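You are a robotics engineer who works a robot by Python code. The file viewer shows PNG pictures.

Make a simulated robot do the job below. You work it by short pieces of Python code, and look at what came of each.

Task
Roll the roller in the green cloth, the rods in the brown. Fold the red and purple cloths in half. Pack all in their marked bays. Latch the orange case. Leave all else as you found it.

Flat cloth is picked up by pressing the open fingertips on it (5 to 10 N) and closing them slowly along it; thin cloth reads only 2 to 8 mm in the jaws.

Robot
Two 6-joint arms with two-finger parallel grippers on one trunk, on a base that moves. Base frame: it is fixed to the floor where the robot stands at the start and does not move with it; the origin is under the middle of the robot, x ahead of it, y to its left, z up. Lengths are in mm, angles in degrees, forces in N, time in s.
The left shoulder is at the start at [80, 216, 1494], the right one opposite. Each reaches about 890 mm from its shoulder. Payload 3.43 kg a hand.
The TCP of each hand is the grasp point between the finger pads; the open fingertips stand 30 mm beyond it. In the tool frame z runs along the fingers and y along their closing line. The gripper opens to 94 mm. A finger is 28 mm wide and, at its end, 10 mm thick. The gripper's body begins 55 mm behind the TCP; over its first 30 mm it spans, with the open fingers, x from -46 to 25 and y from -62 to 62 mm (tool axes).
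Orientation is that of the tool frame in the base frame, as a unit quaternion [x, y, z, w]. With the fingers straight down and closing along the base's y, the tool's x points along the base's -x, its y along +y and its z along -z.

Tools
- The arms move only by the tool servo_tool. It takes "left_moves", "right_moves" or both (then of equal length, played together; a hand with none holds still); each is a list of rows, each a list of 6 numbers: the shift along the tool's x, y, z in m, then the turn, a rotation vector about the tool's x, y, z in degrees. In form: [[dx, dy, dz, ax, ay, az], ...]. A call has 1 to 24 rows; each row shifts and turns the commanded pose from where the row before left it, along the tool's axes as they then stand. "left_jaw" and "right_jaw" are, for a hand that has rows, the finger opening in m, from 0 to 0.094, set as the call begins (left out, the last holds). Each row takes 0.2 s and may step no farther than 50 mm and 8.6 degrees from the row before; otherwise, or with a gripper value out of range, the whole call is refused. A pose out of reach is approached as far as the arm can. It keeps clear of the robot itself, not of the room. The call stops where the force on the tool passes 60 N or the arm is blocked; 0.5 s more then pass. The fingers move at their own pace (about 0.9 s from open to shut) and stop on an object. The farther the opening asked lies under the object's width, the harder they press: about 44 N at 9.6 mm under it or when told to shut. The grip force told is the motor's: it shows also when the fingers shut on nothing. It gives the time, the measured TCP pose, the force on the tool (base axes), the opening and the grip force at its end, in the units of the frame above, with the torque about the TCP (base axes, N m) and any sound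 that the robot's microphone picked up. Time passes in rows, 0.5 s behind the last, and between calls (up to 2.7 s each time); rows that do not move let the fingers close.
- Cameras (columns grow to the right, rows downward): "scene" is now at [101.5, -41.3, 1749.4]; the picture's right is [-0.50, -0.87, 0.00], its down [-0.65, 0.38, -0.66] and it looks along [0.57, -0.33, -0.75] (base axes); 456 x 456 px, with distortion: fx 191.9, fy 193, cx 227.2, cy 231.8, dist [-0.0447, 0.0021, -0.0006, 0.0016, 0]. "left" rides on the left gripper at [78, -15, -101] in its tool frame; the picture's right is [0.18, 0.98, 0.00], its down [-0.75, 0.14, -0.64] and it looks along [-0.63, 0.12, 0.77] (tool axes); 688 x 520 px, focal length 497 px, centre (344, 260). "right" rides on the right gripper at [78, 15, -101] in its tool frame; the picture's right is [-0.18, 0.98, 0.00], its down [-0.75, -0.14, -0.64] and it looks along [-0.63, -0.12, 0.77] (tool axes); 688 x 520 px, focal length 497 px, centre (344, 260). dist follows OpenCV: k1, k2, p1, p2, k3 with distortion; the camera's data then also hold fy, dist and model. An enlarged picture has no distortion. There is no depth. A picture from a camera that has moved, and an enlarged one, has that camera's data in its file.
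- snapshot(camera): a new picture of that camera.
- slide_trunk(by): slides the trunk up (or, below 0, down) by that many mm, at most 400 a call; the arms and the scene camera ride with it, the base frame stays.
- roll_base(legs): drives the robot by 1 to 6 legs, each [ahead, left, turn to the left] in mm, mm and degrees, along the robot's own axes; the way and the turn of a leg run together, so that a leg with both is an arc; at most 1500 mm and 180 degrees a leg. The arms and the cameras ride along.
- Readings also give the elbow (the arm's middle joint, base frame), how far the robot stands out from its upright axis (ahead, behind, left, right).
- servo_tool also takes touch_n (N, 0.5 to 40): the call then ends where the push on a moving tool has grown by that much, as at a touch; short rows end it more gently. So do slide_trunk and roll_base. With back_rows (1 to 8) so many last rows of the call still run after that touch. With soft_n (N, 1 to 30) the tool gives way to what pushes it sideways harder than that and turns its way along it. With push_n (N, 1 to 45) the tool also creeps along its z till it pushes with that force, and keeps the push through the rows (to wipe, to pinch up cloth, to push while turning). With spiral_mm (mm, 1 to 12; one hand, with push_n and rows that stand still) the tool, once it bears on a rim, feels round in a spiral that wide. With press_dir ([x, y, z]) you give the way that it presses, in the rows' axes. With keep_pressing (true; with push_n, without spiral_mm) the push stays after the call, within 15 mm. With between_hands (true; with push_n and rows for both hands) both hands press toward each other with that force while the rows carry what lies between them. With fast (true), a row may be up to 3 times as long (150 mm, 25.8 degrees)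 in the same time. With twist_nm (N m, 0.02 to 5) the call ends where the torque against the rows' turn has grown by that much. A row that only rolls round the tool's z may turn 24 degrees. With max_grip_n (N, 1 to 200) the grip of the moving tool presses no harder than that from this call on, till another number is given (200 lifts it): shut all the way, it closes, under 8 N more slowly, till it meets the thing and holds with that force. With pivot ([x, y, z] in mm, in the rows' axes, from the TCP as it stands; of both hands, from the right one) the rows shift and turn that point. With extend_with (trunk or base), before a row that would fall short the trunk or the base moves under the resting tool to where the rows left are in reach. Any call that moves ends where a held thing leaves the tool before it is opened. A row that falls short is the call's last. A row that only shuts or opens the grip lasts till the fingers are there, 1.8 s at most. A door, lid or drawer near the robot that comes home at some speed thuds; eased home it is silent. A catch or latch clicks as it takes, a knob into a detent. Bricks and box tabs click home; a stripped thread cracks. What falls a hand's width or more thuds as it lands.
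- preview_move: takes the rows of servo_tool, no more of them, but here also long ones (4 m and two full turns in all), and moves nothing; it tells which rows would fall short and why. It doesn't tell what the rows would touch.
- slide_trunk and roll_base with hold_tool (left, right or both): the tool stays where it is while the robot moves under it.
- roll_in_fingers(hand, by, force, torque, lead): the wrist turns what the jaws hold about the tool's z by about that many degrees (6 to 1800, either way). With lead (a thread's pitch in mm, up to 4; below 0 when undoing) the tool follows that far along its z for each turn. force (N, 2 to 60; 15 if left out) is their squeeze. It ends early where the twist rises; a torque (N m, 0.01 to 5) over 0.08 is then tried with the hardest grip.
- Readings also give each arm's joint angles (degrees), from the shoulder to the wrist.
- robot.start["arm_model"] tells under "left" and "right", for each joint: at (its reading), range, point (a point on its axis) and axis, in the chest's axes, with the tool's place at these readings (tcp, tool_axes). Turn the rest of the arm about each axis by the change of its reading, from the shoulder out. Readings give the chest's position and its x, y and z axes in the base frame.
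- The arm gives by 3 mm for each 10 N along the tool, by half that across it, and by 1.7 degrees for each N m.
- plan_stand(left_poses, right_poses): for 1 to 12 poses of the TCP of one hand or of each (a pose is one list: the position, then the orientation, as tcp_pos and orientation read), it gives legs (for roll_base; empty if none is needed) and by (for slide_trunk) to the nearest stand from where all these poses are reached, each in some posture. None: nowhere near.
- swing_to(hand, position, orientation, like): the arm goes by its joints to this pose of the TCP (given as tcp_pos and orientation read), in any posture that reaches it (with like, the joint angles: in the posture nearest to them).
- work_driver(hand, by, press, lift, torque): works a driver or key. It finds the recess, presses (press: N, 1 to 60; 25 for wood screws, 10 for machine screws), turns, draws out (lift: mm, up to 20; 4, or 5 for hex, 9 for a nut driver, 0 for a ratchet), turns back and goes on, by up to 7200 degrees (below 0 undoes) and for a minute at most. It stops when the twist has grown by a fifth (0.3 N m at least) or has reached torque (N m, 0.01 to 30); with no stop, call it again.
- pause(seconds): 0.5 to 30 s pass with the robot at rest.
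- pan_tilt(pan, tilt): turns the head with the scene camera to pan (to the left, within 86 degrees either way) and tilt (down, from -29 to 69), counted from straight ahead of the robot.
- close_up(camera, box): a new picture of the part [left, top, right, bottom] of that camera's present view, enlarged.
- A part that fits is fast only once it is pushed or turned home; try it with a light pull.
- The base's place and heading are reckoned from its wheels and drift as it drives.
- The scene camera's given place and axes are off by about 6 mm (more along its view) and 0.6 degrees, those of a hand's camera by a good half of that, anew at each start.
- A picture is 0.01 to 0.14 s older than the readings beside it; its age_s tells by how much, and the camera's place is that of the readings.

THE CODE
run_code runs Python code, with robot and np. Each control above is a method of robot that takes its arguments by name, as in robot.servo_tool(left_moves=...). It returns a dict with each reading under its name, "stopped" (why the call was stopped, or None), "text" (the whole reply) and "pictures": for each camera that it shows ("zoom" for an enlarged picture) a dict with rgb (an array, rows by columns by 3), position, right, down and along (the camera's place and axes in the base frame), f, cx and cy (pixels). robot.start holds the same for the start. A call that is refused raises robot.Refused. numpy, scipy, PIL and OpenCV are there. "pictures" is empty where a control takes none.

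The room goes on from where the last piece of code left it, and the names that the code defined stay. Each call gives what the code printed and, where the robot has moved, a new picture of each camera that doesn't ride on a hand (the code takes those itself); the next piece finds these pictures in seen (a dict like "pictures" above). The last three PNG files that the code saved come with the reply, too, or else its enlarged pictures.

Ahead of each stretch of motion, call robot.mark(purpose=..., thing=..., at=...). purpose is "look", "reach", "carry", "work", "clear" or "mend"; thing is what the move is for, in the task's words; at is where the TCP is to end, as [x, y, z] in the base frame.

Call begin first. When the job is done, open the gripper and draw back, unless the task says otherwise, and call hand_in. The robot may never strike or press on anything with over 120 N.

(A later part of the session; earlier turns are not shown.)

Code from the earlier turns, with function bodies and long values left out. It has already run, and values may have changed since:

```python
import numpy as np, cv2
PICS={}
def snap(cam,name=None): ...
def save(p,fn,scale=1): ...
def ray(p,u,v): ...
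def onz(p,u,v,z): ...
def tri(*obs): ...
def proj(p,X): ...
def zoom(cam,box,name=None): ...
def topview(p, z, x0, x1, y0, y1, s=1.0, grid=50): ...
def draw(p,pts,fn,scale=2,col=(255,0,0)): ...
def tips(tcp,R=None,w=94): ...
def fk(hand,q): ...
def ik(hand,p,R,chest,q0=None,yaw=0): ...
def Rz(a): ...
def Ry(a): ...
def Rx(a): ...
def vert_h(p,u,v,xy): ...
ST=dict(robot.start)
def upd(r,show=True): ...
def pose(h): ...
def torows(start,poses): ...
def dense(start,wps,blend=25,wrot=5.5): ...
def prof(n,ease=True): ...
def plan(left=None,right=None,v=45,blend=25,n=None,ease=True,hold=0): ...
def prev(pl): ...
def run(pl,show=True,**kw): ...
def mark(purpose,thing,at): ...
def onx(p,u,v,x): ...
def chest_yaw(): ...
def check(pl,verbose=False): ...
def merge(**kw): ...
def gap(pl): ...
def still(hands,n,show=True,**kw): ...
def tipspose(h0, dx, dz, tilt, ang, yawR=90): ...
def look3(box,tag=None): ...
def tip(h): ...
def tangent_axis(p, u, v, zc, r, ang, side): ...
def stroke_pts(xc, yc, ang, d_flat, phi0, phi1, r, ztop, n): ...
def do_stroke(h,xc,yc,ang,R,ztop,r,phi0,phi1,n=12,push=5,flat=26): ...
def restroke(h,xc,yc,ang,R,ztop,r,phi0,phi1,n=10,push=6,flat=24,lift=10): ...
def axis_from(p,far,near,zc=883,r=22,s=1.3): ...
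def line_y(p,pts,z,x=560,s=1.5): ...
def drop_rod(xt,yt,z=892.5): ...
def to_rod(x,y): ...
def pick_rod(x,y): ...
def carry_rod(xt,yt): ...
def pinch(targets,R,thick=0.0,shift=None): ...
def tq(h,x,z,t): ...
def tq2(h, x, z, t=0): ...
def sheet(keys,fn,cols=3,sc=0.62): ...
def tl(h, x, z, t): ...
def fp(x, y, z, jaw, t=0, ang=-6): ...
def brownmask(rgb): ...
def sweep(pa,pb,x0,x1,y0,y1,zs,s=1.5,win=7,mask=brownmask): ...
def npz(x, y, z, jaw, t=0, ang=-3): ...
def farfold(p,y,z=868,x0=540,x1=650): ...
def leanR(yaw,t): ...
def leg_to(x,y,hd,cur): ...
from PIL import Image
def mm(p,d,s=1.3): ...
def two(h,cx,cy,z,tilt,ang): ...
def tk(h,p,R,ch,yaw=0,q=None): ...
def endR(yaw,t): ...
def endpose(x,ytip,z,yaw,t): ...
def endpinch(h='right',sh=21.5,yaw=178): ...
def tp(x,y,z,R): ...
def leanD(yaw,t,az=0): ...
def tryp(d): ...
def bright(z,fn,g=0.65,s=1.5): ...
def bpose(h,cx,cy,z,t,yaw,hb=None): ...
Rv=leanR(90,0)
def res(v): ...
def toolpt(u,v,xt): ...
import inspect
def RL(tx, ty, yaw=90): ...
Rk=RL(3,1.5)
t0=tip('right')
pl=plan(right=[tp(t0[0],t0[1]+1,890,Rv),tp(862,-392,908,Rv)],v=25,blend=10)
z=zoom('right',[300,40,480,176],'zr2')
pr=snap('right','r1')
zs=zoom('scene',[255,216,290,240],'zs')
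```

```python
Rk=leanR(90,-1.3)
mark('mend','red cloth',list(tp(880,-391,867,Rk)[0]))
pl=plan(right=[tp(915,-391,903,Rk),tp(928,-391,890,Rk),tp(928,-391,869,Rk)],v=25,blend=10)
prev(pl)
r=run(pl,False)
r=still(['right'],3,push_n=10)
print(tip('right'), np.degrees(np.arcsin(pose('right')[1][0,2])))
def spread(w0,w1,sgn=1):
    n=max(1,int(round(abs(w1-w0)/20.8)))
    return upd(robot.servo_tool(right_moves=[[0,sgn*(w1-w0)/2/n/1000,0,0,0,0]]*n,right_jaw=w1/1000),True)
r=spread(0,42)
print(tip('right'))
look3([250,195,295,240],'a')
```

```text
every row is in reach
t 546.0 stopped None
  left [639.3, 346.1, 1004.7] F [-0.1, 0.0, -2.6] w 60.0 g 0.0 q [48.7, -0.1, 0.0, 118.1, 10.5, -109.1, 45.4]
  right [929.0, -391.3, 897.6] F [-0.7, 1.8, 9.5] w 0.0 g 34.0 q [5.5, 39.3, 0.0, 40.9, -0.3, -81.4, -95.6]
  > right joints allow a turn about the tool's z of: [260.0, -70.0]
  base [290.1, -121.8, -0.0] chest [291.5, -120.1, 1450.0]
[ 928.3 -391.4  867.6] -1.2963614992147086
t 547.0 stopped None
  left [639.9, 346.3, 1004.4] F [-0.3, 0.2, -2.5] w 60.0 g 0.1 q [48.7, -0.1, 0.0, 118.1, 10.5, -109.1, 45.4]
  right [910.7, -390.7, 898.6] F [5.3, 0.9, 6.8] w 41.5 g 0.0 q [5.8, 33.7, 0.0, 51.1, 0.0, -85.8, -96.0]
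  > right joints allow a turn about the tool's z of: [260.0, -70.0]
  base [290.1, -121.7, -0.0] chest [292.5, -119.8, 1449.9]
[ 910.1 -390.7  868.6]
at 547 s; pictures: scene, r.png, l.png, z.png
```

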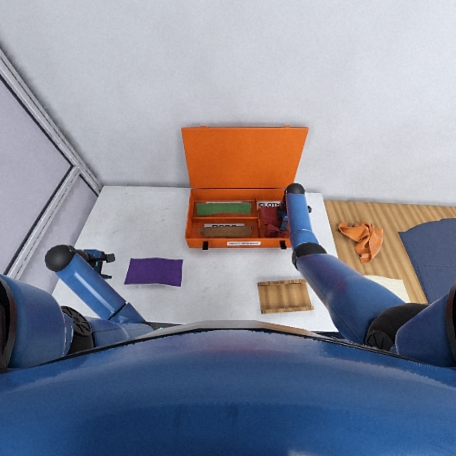

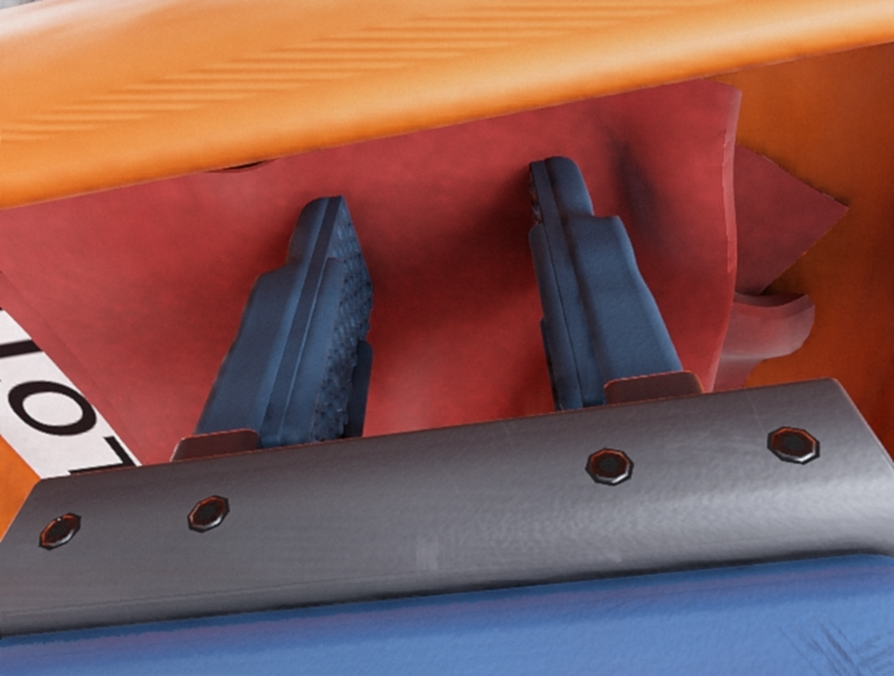

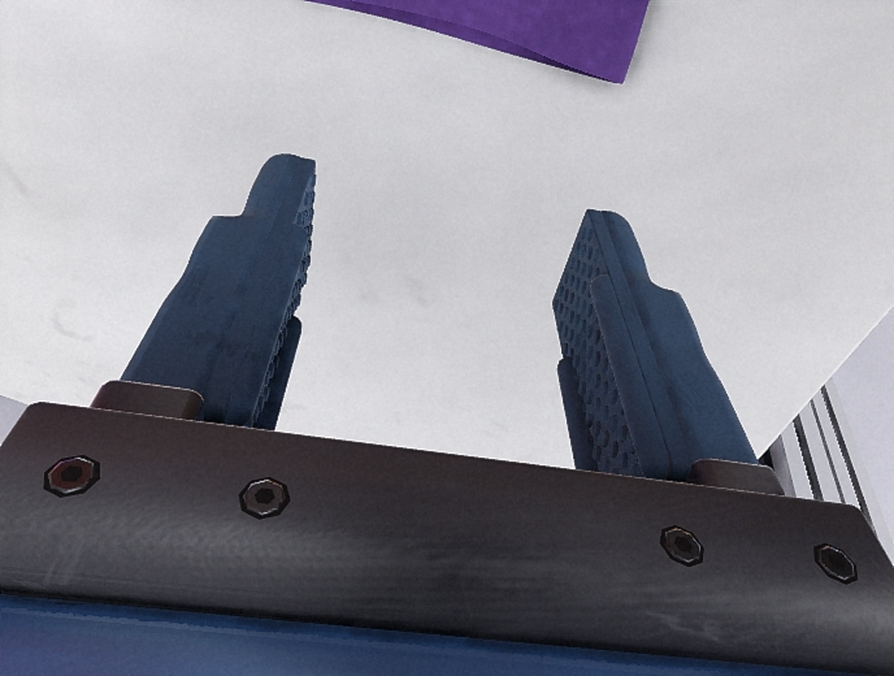

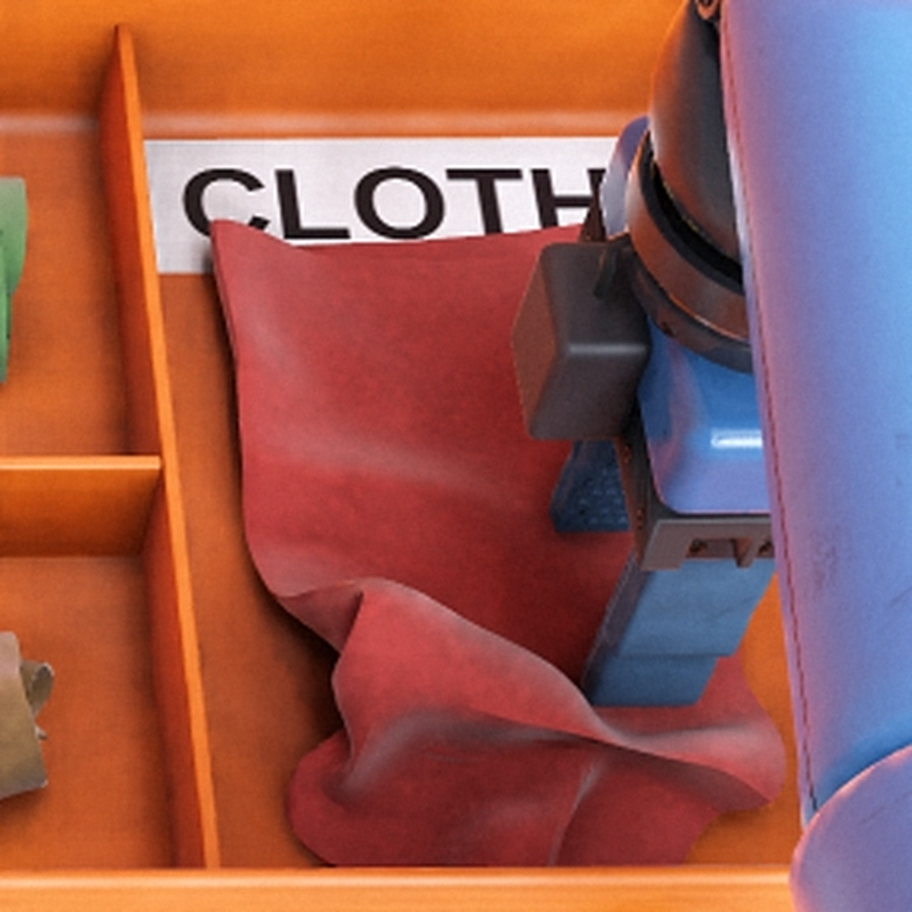

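```python
print(list(PICS.keys()))
print(robot.start.keys())
print({k:v for k,v in ST.items() if k not in ('text','pictures')} if isinstance(ST,dict) else ST)
```

```text
['s0', 'l0', 'r0', 'z1', 'z2', 'z3', 'za', 'zb', 'z4', 'case0', 'cl0', 'r1', 's1', 'leg', 'cl1', 'case1', 'corner', 'case2', 's2', 'r2', 'cl2', 'l2', 'r3', 'r4', 'l4', 'r5', 'l5', 'r6', 'l6', 'z6', 'r7', 'l7', 'z7', 'l8', 'z8', 'l9', 'z9', 'l10', 'z10', 'l11', 'z11', 'l12', 'z12', 'z13', 'l13', 'l14', 'l15', 's3', 'rk2', 'br2', 'case3', 'r16', 'br3', 'case4', 'm1', 'rm1', 'rm2', 'rm3', 'm2', 'r17', 'r18', 'br4', 'r19', 'r20', 'br5', 'r21', 'r22', 'l22', 'r23', 'l23', 'r24', 'l24', 'z24', 'r25', 'l25', 'z25', 'r26', 'l26', 'z26', 'r27', 'l27', 'z27', 'r28', 'l28', 'r29', 'l29', 'z29', 'r30', 'l30', 'r31', 'l31', 'r32', 'l32', 'r33', 'l33', 'z33', 'r34', 'l34', 'z34', 'r35', 'l35', 'z35', 'r36', 'l36', 'z36', 'r37', 'l37', 'z37', 'r38', 'l38', 'z38', 'r39', 'l39', 'z39', 'r40', 'l40', 'r41', 'l41', 'z41', 'r42', 'l42', 'z42', 's100', 'r100', 'l100', 'z100', 'zr100', 'zl100', 'zs100', 'r101', 'l101', 'z101', 'r102', 'l102', 'z102', 'r103', 'l103', 'z103', 'r104', 'l104', 'z104', 'r105', 'l105', 'z105', 'r106', 'l106', 'z106', 'r107', 'l107', 'z107', 'r108', 'l108', 'z108', 'zl108', 'zs108', 'r109', 'l109', 'z109', 'zl109', 'zr109', 'r110', 'l110', 'z110', 'zr110', 'zr110b', 'zs110', 'r111', 'l111', 'z111', 'r112', 'l112', 'z112', 'r113', 'l113', 'z113', 'r114', 'l114', 'z114', 'zs114', 'r115', 'l115', 'z115', 'r116', 'l116', 'z116', 'r117', 'l117', 'z117', 'r118', 'l118', 'z118', 'r119', 'l119', 'z119', 'r120', 'l120', 'z120', 'r121', 'l121', 'z121', 'r122', 'l122', 'z122', 'r123', 'l123', 'z123', 'r124', 'l124', 'z124', 'zr124', 'zs124', 'zl124', 'r125', 'l125', 'z125', 'r126', 'l126', 'z126', 'r127', 'l127',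 'z127', 'r128', 'l128', 'z128', 'l129', 'z129', 'l130', 'z130', 'l131', 'z131', 'l132', 'z132', 'z132b', 'l133', 'l134', 'z134', 'l135', 'z135', 'l136', 'z136', 'l137', 'z137', 'l138', 'l139', 'z139', 'z140', 'z140c', 'z141', 'r142', 'l142', 'r143', 'l143', 'z143', 'r144', 'l144', 'z144', 'rc0', 'lc0', 'zc0', 'rc1', 'lc1', 'zc1', 'rc2', 'lc2', 'zc2', 'case_c2', 'rc3', 'lc3', 'zc3', 'rc4', 'lc4', 'zc4', 'rc5', 'lc5', 'zc5', 'rc6', 'lc6', 'zc6', 'gr1', 'rc7', 'lc7', 'zc7', 'rc8', 'lc8', 'zc8', 'rc9', 'lc9', 'zc9', 'rc10', 'lc10', 'zc10', 'zc11', 'rc11', 'rc12', 'lc12', 'zc12', 'rc13', 'lc13', 'zc13', 'rc14', 'lc14', 'zc14', 'zc14b', 'rc15', 'rc16', 'lc16', 'zc16', 'rc17', 'lc17', 'zc17', 'red_h1', 'pb1', 'rc18', 'lc18', 'zc18', 'red_h2', 'rc19', 'lc19', 'zc19', 'rc20', 'lc20', 'zc20', 'red_b1', 'lc21', 'rc22', 'lc22', 'zc22', 'red_h3', 'latchL_a', 'latchR_s', 'red_b2', 'rc23', 'red_b3', 'rc24', 'red_b4', 'rc25', 'red_r4', 'red_b5', 'rc26', 'red_b6', 'rc27', 'red_b7', 'rc28', 'rc29', 'red_b8', 'rc30', 'red_b9', 'rc31', 'lc32', 'lc33', 'lc34', 'rc35', 'lc35', 'zc35', 'br_end', 'red_final', 'rc36', 'lc36', 'zc36', 'rc37', 'lc37', 'zc37', 'rc38', 'lc38', 'zc38', 'rc39', 'lc39', 'zc39', 'rc40', 'lc40', 'zc40', 'rc41', 'red_c1', 'rc42', 'rc43', 'red_c2', 'red_c3', 'rc44', 'latchR_b', 'rc45', 'red_d1', 'loop1', 'rc46', 'red_d2', 'loop2', 'loop3', 'rc47', 'ra', 'la', 'zr', 'zr2', 'zs', 'zs2']
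dict_keys(['stopped', 'text', 'time_s', 'left_tcp_pos', 'left_orientation', 'left_force', 'left_torque', 'left_grip_width', 'left_grip_force', 'left_joint angles', 'left_elbow', 'right_tcp_pos', 'right_orientation', 'right_force', 'right_torque', 'right_grip_width', 'right_grip_force', 'right_joint angles', 'right_elbow', 'trunk travel left (down, up)', 'robot x, y, heading', 'stands out', 'chest position', 'chest axes', 'head pan, tilt', 'pictures', 'arm_model'])
{'stopped': None, 'time_s': 547.0, 'left_tcp_pos': [639.9, 346.3, 1004.4], 'left_orientation': [-0.701, 0.704, -0.082, 0.081], 'left_force': [-0.3, 0.2, -2.5], 'left_torque': [-0.11, -0.07, 0.11], 'left_grip_width': 60.0, 'left_grip_force': 0.1, 'left_joint angles': [48.7, -0.1, 0.0, 118.1, 10.5, -109.1, 45.4], 'left_elbow': [397.0, 123.0, 1088.0], 'right_tcp_pos': [910.7, -390.7, 898.6], 'right_orientation': [0.708, -0.706, -0.007, 0.006], 'right_force': [5.3, 0.9, 6.8], 'right_torque': [0.22, 0.24, -0.03], 'right_grip_width': 41.5, 'right_grip_force': 0.0, 'right_joint angles': [5.8, 33.7, 0.0, 51.1, 0.0, -85.8, -96.0], 'right_elbow': [603.0, -360.0, 1169.0], 'trunk travel left (down, up)': [-782.0, 58.0], 'robot x, y, heading': [290.1, -121.7, -0.0], 'stands out': [670.0, 380.0, 520.0, 370.0], 'chest position': [292.5, -119.8, 1449.9], 'chest axes': [[1.0, -0.0007, -0.0001], [0.0007, 1.0, -0.0005], [0.0002, 0.0005, 1.0]], 'head pan, tilt': [0.0, 60.0], 'arm_model': {'left': {'at': [-31.3, 30.97, 0.0, 82.05, 0.0, -112.99, 31.32], 'range': [[-107.0, 107.0], [-66.0, 124.0], [0.0, 0.0], [2.0, 147.0], [-164.0, 164.0], [-115.0, 115.0], [-172.0, 172.0]], 'point': [[79.6, 215.8, 102.1], [79.7, 215.8, 0.2], [127.5, 186.7, -93.0], [266.2, 102.4, -291.5], [358.5, 46.3, -285.7], [528.3, -57.0, -201.2], [528.4, -57.0, -271.2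]], 'axis': [[-0.0002, 0.0001, 1.0], [-0.5195, -0.8544, 0.0], [0.0, 0.0, 0.0], [-0.5195, -0.8544, 0.0], [-0.7863, 0.4781, -0.3914], [-0.5195, -0.8545, 0.0], [-0.0007, 0.0004, 1.0]], 'slides': [False, False, False, False, False, False, False], 'tcp': [528.5, -57.0, -406.2], 'tool_axes': [[-1.0, -0.0004, -0.0007], [-0.0004, 1.0, -0.0004], [0.0007, -0.0004, -1.0]]}, 'right': {'at': [44.78, 15.35, 0.0, 98.39, 0.0, -113.72, -44.75], 'range': [[-107.0, 107.0], [-66.0, 124.0], [0.0, 0.0], [2.0, 147.0], [-164.0, 164.0], [-115.0, 115.0], [-172.0, 172.0]], 'point': [[79.6, -215.4, 102.1], [79.7, -215.4, 0.3], [100.1, -235.7, -104.6], [173.2, -308.2, -339.4], [249.8, -384.2, -332.4], [390.1, -523.4, -245.4], [390.1, -523.5, -315.4]], 'axis': [[0.0002, -0.0001, -1.0], [-0.7044, -0.7098, -0.0001], [0.0, 0.0, 0.0], [-0.7044, -0.7098, -0.0001], [0.6497, -0.6447, 0.4028], [-0.7044, -0.7098, 0.0], [0.0004, -0.0004, -1.0]], 'slides': [False, False, False, False, False, False, False], 'tcp': [390.2, -523.5, -450.4], 'tool_axes': [[-1.0, 0.0006, -0.0004], [0.0006, 1.0, -0.0004], [0.0004, -0.0004, -1.0]]}}, "right joints allow a turn about the tool's z of": [260.0, -70.0], 'left_mean force': [-0.3, 0.18, -2.7], 'right_mean force': [0.05, 1.31, 5.72], "left joints allow a turn about the tool's z of": [210.0, -120.0], 'stopped in row 7 (right hand)': 'the held thing left the tool; the commanded pose is now the measured one', 'stopped in row 5 (right hand)': 'the held thing left the tool; the commanded pose is now the measured one', 'right hand out of reach, approached as far as the arm can': 'row 4 (row 4: the arm is stretched; short by 5.0 mm and 0.0 degrees)', 'stopped in row 6 (left hand)': "the force on the tool changed by as much as was asked; the commanded pose now lies on the row's line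, as far along as the tool got", 'stopped in row 3 (left hand)': 'the held thing left the tool; the commanded pose is now the measured one'}
at 547 s; pictures: none, as the robot has not moved
```

```python
def montage(keys,fn,w=440,cols=3):
    ims=[]
    for k in keys:
        im=Image.fromarray(np.asarray(PICS[k]['rgb']).astype('uint8'))
        h=int(im.height*w/im.width); ims.append(im.resize((w,h),Image.LANCZOS))
    H=max(i.height for i in ims); rows=(len(ims)+cols-1)//cols
    M=Image.new('RGB',(w*cols,H*rows))
    for i,im in enumerate(ims): M.paste(im,((i%cols)*w,(i//cols)*H))
    M.save(fn)
montage(['red_h1','red_h2','red_h3','red_b1','red_b2','red_b3','red_b4','red_b5','red_b6'],'m1.png')
montage(['rc17','rc18','rc19','rc20','rc22','rc23','rc24','rc25','red_r4'],'m2.png')
```

```text
at 547 s; pictures: m1.png, m2.png
```

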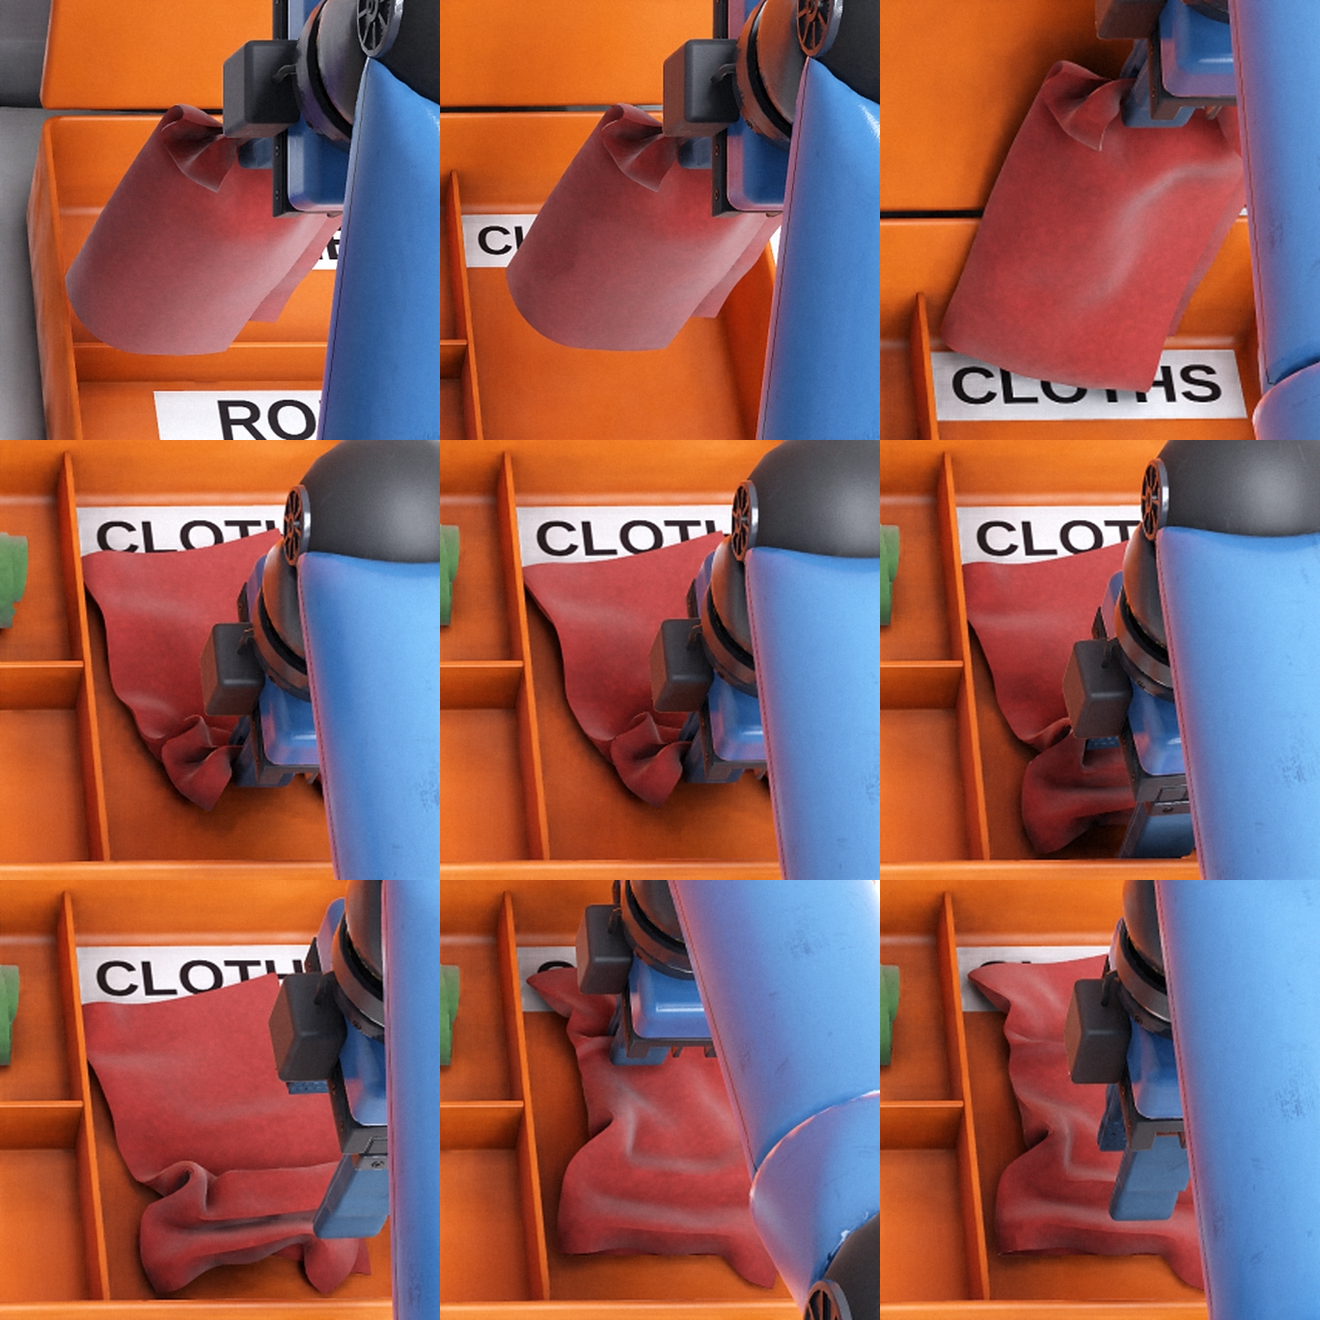

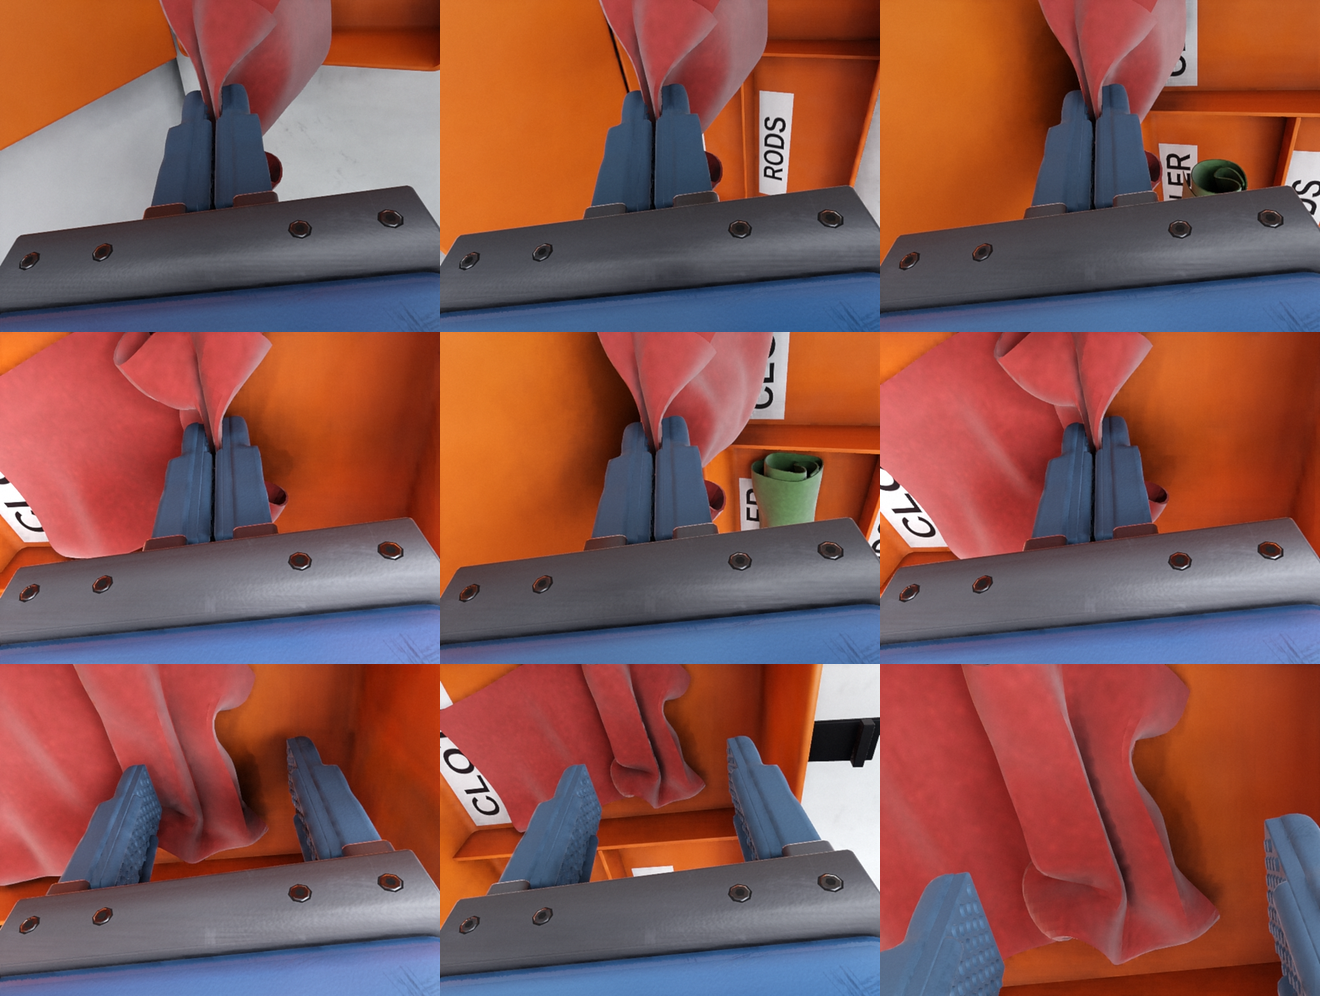

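```python
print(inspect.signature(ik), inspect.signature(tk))
for cz in (1450,1410,1390,1370,1350):
    for x in (985,1000,1010):
        p,R=tp(x,-362,866,leanR(90,-1.5))
        try:
            print(cz,x,tk('right',p,R,np.array([292.,-120,cz]),0))
        except Exception as e: print(e)
```

```text
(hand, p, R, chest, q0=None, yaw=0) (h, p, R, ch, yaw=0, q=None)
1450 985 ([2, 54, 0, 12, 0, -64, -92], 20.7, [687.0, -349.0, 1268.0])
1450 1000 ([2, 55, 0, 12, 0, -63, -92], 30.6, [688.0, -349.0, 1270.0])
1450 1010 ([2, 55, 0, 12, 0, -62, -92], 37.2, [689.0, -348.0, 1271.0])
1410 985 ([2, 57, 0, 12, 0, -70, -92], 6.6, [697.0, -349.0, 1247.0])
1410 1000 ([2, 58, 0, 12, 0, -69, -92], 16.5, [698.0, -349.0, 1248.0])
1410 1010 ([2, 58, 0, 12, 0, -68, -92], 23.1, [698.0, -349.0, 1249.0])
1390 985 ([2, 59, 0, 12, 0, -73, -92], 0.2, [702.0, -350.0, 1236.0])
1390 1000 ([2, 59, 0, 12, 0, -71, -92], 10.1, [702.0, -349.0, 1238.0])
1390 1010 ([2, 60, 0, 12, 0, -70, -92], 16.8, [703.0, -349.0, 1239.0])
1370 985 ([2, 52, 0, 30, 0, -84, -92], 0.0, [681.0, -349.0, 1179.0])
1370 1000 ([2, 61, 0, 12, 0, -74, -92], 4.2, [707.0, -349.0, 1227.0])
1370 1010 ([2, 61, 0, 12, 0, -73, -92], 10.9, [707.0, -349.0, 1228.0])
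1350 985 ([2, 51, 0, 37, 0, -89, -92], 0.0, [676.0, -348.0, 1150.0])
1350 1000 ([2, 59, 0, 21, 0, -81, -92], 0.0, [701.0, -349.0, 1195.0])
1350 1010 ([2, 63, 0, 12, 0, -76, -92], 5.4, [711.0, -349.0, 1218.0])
at 547 s; pictures: none, as the robot has not moved
```

```python
t0=tip('right'); Rk=leanR(90,-1.3)
pL,RLh=pose('left')
mark('mend','red cloth',list(tp(962,-362,910,Rk)[0]))
pl=plan(left=[(pL+np.array([0,0,35.]),Ry(-5)@RLh)],right=[tp(t0[0],t0[1],900,Rk),tp(960,-364,915,Rk)],v=30,blend=12)
print((Ry(-5)@RLh)[:,2].round(2), RLh[:,2].round(2))
check(pl); prev(pl)
```

```text
[ 0.3 -0.  -0.9] [ 0.2 -0.  -1. ]
left rows 3 ik worst 0.0 elbow min z 1088 end q [  51.    0.    0.  124.   15. -112.   46.]
right rows 3 ik worst 0.0 elbow min z 1168 end q [  3.  45.   0.  39.  -0. -85. -93.]
every row is in reach
at 547 s; pictures: scene
```

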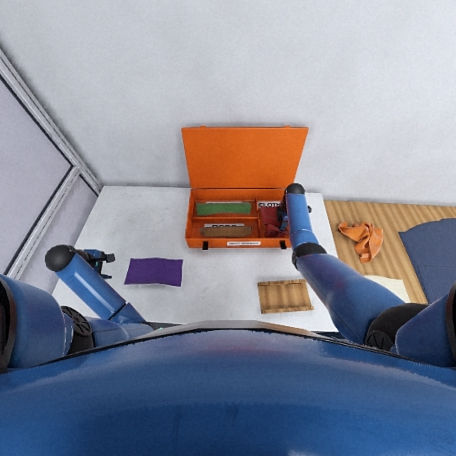

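```python
pl=plan(left=[(pL+np.array([0,0,35.]),Ry(-5)@RLh)],right=[tp(t0[0],t0[1],900,Rk),tp(958,-364,915,Rk)],v=25,blend=12)
r=run(pl,False,right_jaw=0.054)
r=upd(robot.slide_trunk(by=-100,hold_tool='right'))
print(tip('left'),tip('right'))
look3([250,195,295,245],'a')
```

```text
t 551.1 stopped None
  left [639.5, 346.4, 940.4] F [-1.1, 2.8, 0.7] w 60.0 g 0.0 q [51.0, 0.4, 0.0, 123.7, 14.9, -111.9, 46.2]
  right [956.6, -364.4, 942.0] F [0.0, 0.9, 0.4] w 53.5 g 0.0 q [2.7, 42.8, 0.0, 60.7, 0.0, -105.1, -92.4]
  base [290.1, -121.8, -0.0] chest [292.6, -120.4, 1350.0]
[648.7 346.4 911.9] [ 955.7 -364.4  912. ]
at 551 s; pictures: scene, r.png, l.png, z.png
```

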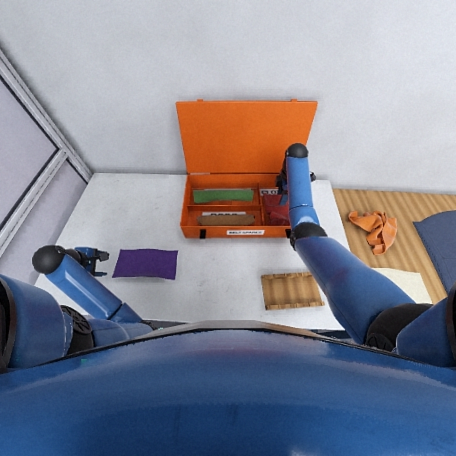

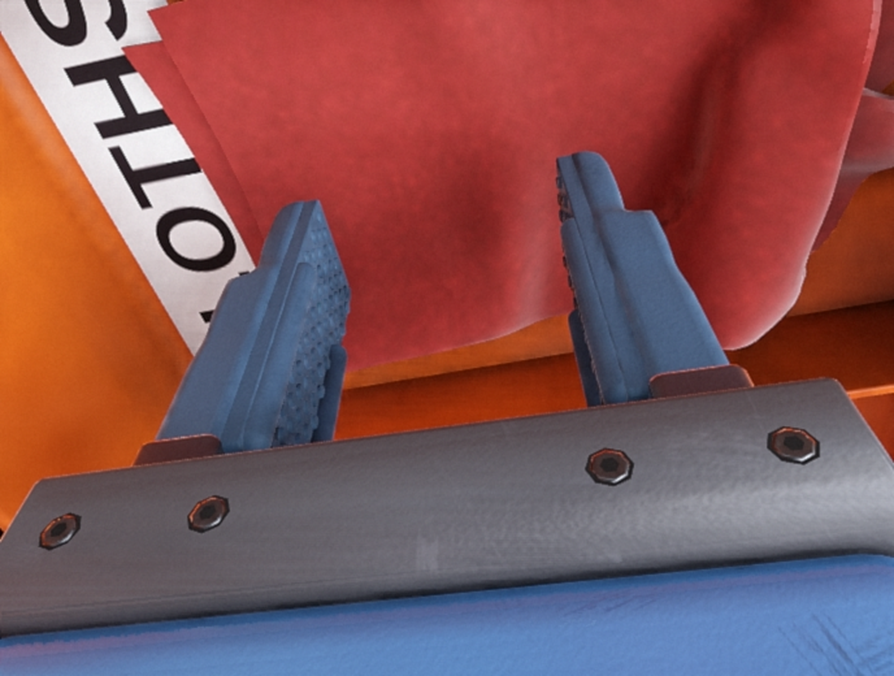

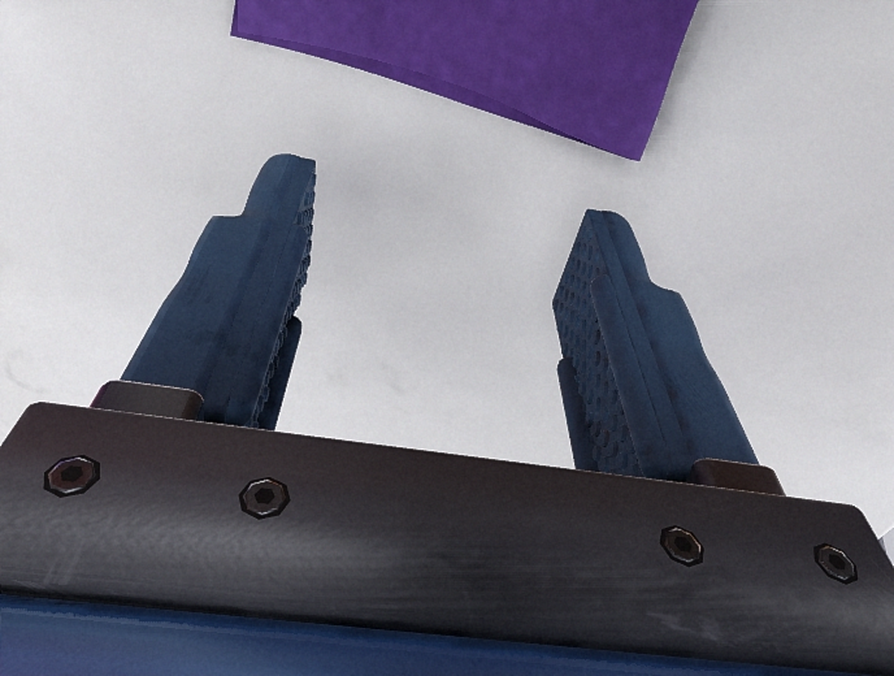

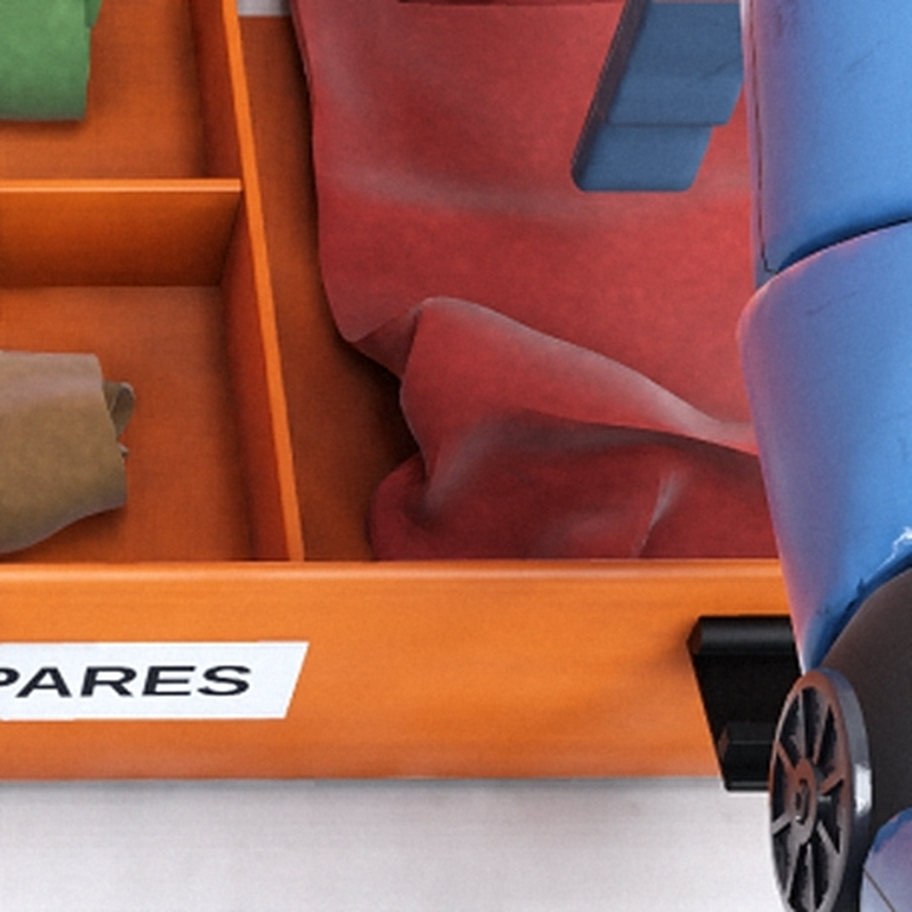

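```python
pr=snap('right','r1')
print(mm(pr,{'bot corner':(122,46,865.5),'bot hem a':(190,150,865.5),'bot hem b':(255,265,865.5),'top corner':(148,12,867),'top hem a':(205,120,867),'top hem b':(262,240,867),'crease':(400,360,870)},s=1.3))
z=zoom('right',[60,0,330,204],'zr'); bright(z,'zr.png',0.6,1.3)
zs=zoom('scene',[252,175,297,222],'zs'); bright(zs,'zs.png',0.8,2.0)
```

```text
{'bot corner': [1031.0, -411.2, 865.5], 'bot hem a': [1026.3, -381.6, 865.5], 'bot hem b': [1022.9, -341.0, 865.5], 'top corner': [1020.0, -417.5, 867.0], 'top hem a': [1017.8, -389.3, 867.0], 'top hem b': [1016.7, -350.2, 867.0], 'crease': [985.8, -294.7, 870.0]}
at 551 s; pictures: zr.png, zs.png
```

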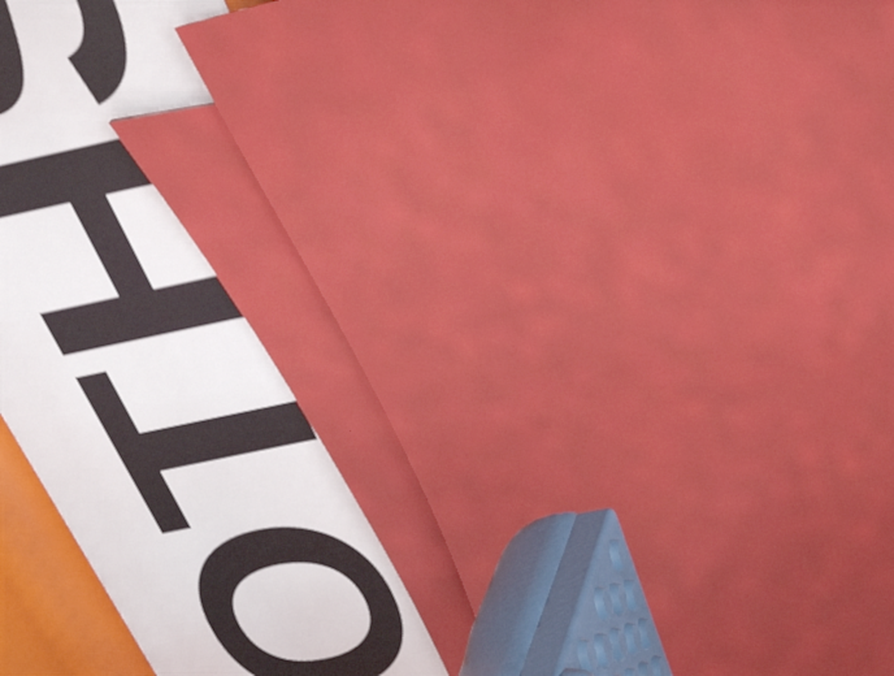

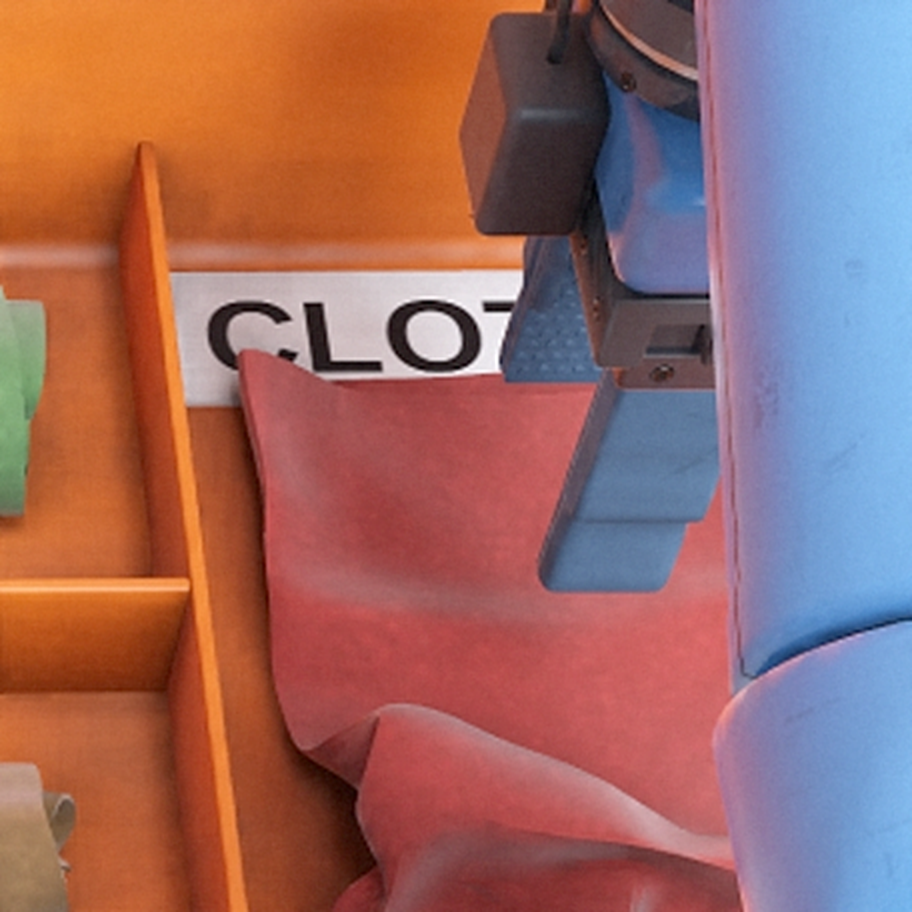

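```python
Rk=leanR(90,-1.2)
mark('mend','red cloth',list(tp(994,-360,866,Rk)[0]))
cmd=tip('right')
pl=plan(right=[tp(990,-360,900,Rk),tp(993.8,-360,885,Rk),tp(993.8,-360,871,Rk)],v=20,blend=8)
prev(pl)
r=run(pl)
print(tip('right'))
z=zoom('right',[130,60,400,264],'zr'); bright(z,'zr.png',0.6,1.3)
pr=snap('right','r1'); save(pr,'r.png',1.3)
```

```text
every row is in reach
t 552.4 stopped None
  left [639.4, 346.3, 939.9] F [-1.2, 2.7, 0.7] w 60.0 g 0.0 q [51.0, 0.4, 0.0, 123.6, 14.8, -111.9, 46.1]
  right [993.7, -360.3, 899.4] F [-0.3, 2.1, 2.3] w 53.5 g 0.1 q [2.2, 53.1, 0.0, 33.2, 0.0, -87.6, -92.3]
  > right joints allow a turn about the tool's z of: [260.0, -80.0]
  base [290.1, -121.8, -0.1] chest [292.6, -120.4, 1350.2]
[ 993.  -360.3  869.4]
at 552 s; pictures: scene, zr.png, r.png
```

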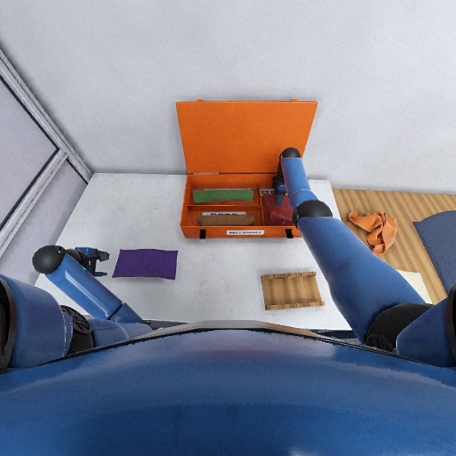

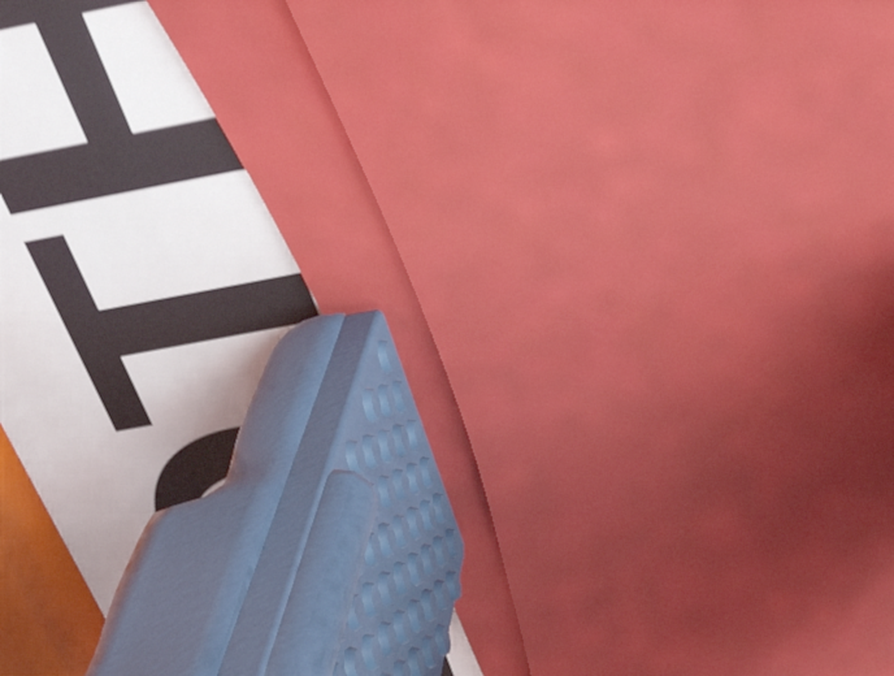

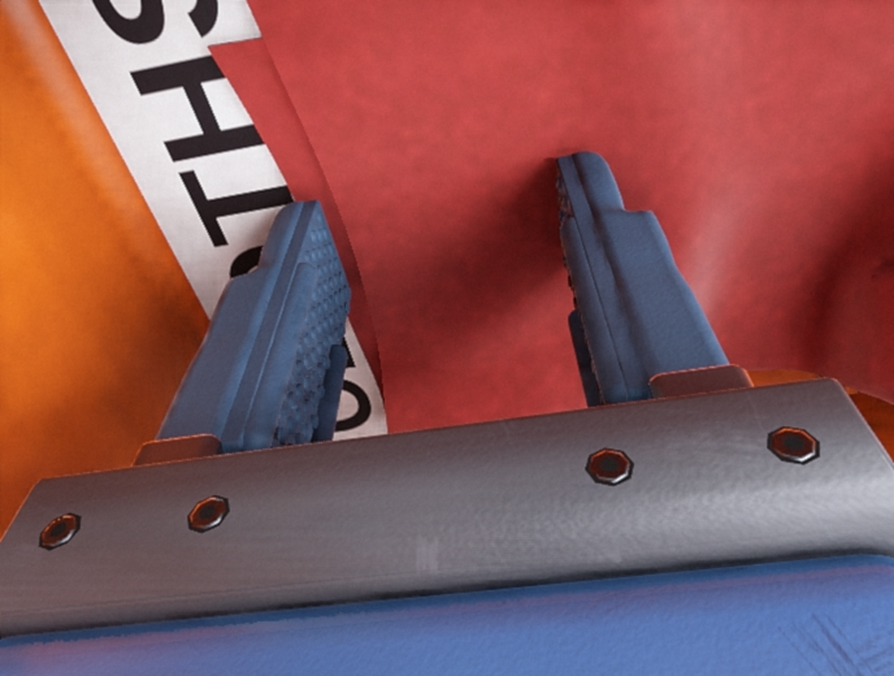

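```python
r=still(['right'],3,push_n=10)
print(tip('right'), ST['right_torque'])
def pinchstep(w0,w1,dt=0.0,sgn=1,dz=0.0):
    # shift so that the finger on the tool's +y (sgn=1) side stays; dt: extra tilt about tool x
    return upd(robot.servo_tool(right_moves=[[0,sgn*(w0-w1)/2/1000,dz/1000,dt,0,0]],right_jaw=w1/1000,pivot=[0,0,30]),True)
R1=pose('right')[1]
print('check tilt sign', (R1@Rx(1))[:,2].round(3), leanR(90,-2.2)[:,2].round(3))
r=pinchstep(54,42,0)
print(tip('right'), ST['right_torque'])
pr=snap('right','r1'); save(pr,'r.png',1.3)
```

```text
t 553.3 stopped None
  left [638.5, 346.5, 940.2] F [-1.1, 2.6, 0.8] w 60.0 g 0.1 q [51.0, 0.4, 0.0, 123.6, 14.8, -111.8, 46.1]
  right [994.0, -360.3, 897.2] F [-2.6, 1.6, 6.5] w 53.2 g 0.1 q [2.2, 53.6, 0.0, 31.5, 0.0, -86.2, -92.3]
  > right joints allow a turn about the tool's z of: [260.0, -80.0]
  base [290.0, -121.8, -0.1] chest [291.0, -120.1, 1350.4]
[ 993.5 -360.3  867.2] [-0.15, -0.05, 0.09]
check tilt sign [ 0.  0. -1.] [-0.  0. -1.]
t 554.1 stopped None
  left [639.3, 346.8, 939.9] F [-1.3, 2.6, 0.4] w 60.0 g 0.1 q [51.0, 0.5, 0.0, 123.6, 14.8, -111.8, 46.1]
  right [989.3, -360.0, 897.0] F [2.6, 0.9, 6.3] w 40.1 g 1.7 q [2.2, 50.7, 0.0, 37.4, -0.1, -88.7, -92.3]
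  > right joints allow a turn about the tool's z of: [260.0, -80.0]
  base [290.1, -121.8, -0.0] chest [292.0, -120.1, 1350.3]
[ 989. -360.  867.] [0.05, 0.15, 0.01]
at 554 s; pictures: scene, r.png
```

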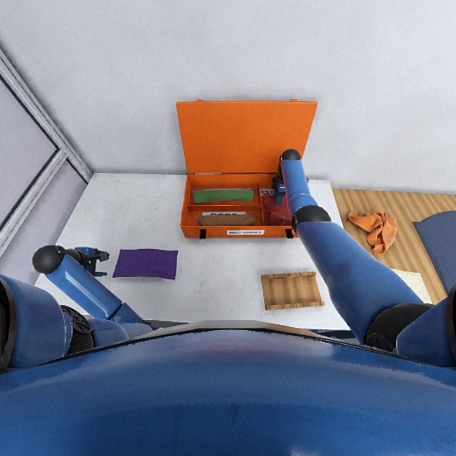

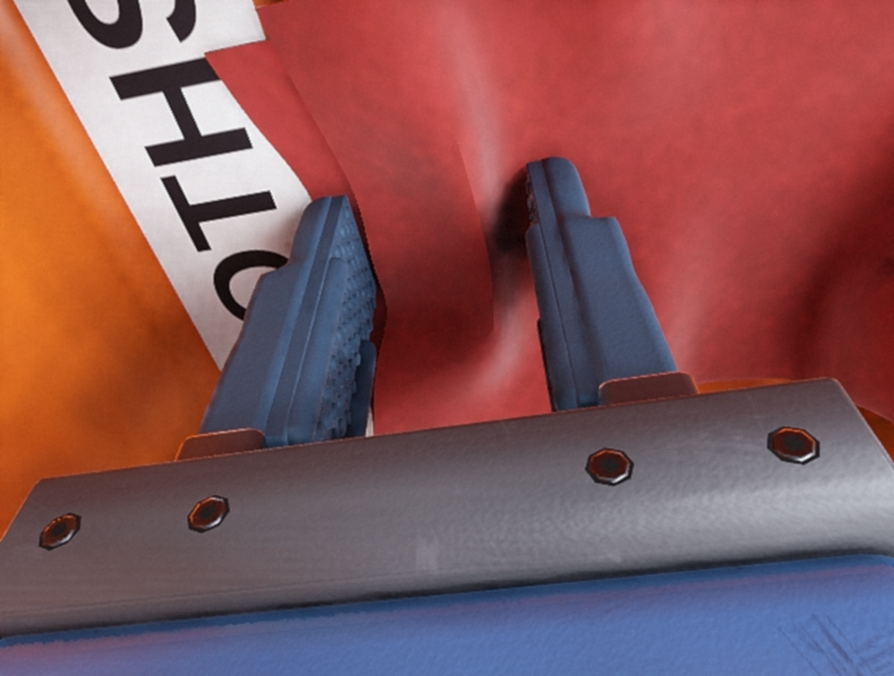

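```python
r=pinchstep(42,28,-0.6)
pr=snap('right','r1'); save(pr,'r1.png',1.3)
r=pinchstep(28,14,-0.8)
print(tip('right'), ST['right_torque'])
pr=snap('right','r1'); save(pr,'r2.png',1.3)
```

```text
t 554.9 stopped None
  left [639.4, 346.9, 939.8] F [-1.4, 2.7, 0.2] w 60.0 g 0.0 q [51.0, 0.5, 0.0, 123.6, 14.8, -111.8, 46.1]
  right [983.1, -359.8, 897.2] F [4.8, 1.7, 6.4] w 26.2 g 1.8 q [2.2, 49.0, 0.0, 40.7, -0.1, -90.8, -92.3]
  > right joints allow a turn about the tool's z of: [260.0, -80.0]
  base [290.1, -121.7, -0.0] chest [292.2, -120.0, 1350.2]
t 555.6 stopped None
  left [639.5, 346.9, 939.8] F [-1.4, 2.7, 0.2] w 60.0 g 0.0 q [51.0, 0.5, 0.0, 123.6, 14.8, -111.8, 46.1]
  right [976.8, -359.8, 897.3] F [4.8, 1.5, 7.1] w 14.2 g 2.3 q [2.1, 48.1, 0.0, 42.6, -0.2, -92.6, -92.4]
  > right joints allow a turn about the tool's z of: [260.0, -80.0]
  base [290.1, -121.8, -0.0] chest [292.3, -119.9, 1350.2]
[ 975.7 -359.9  867.3] [0.04, 0.17, 0.02]
at 556 s; pictures: scene, r1.png, r2.png
```

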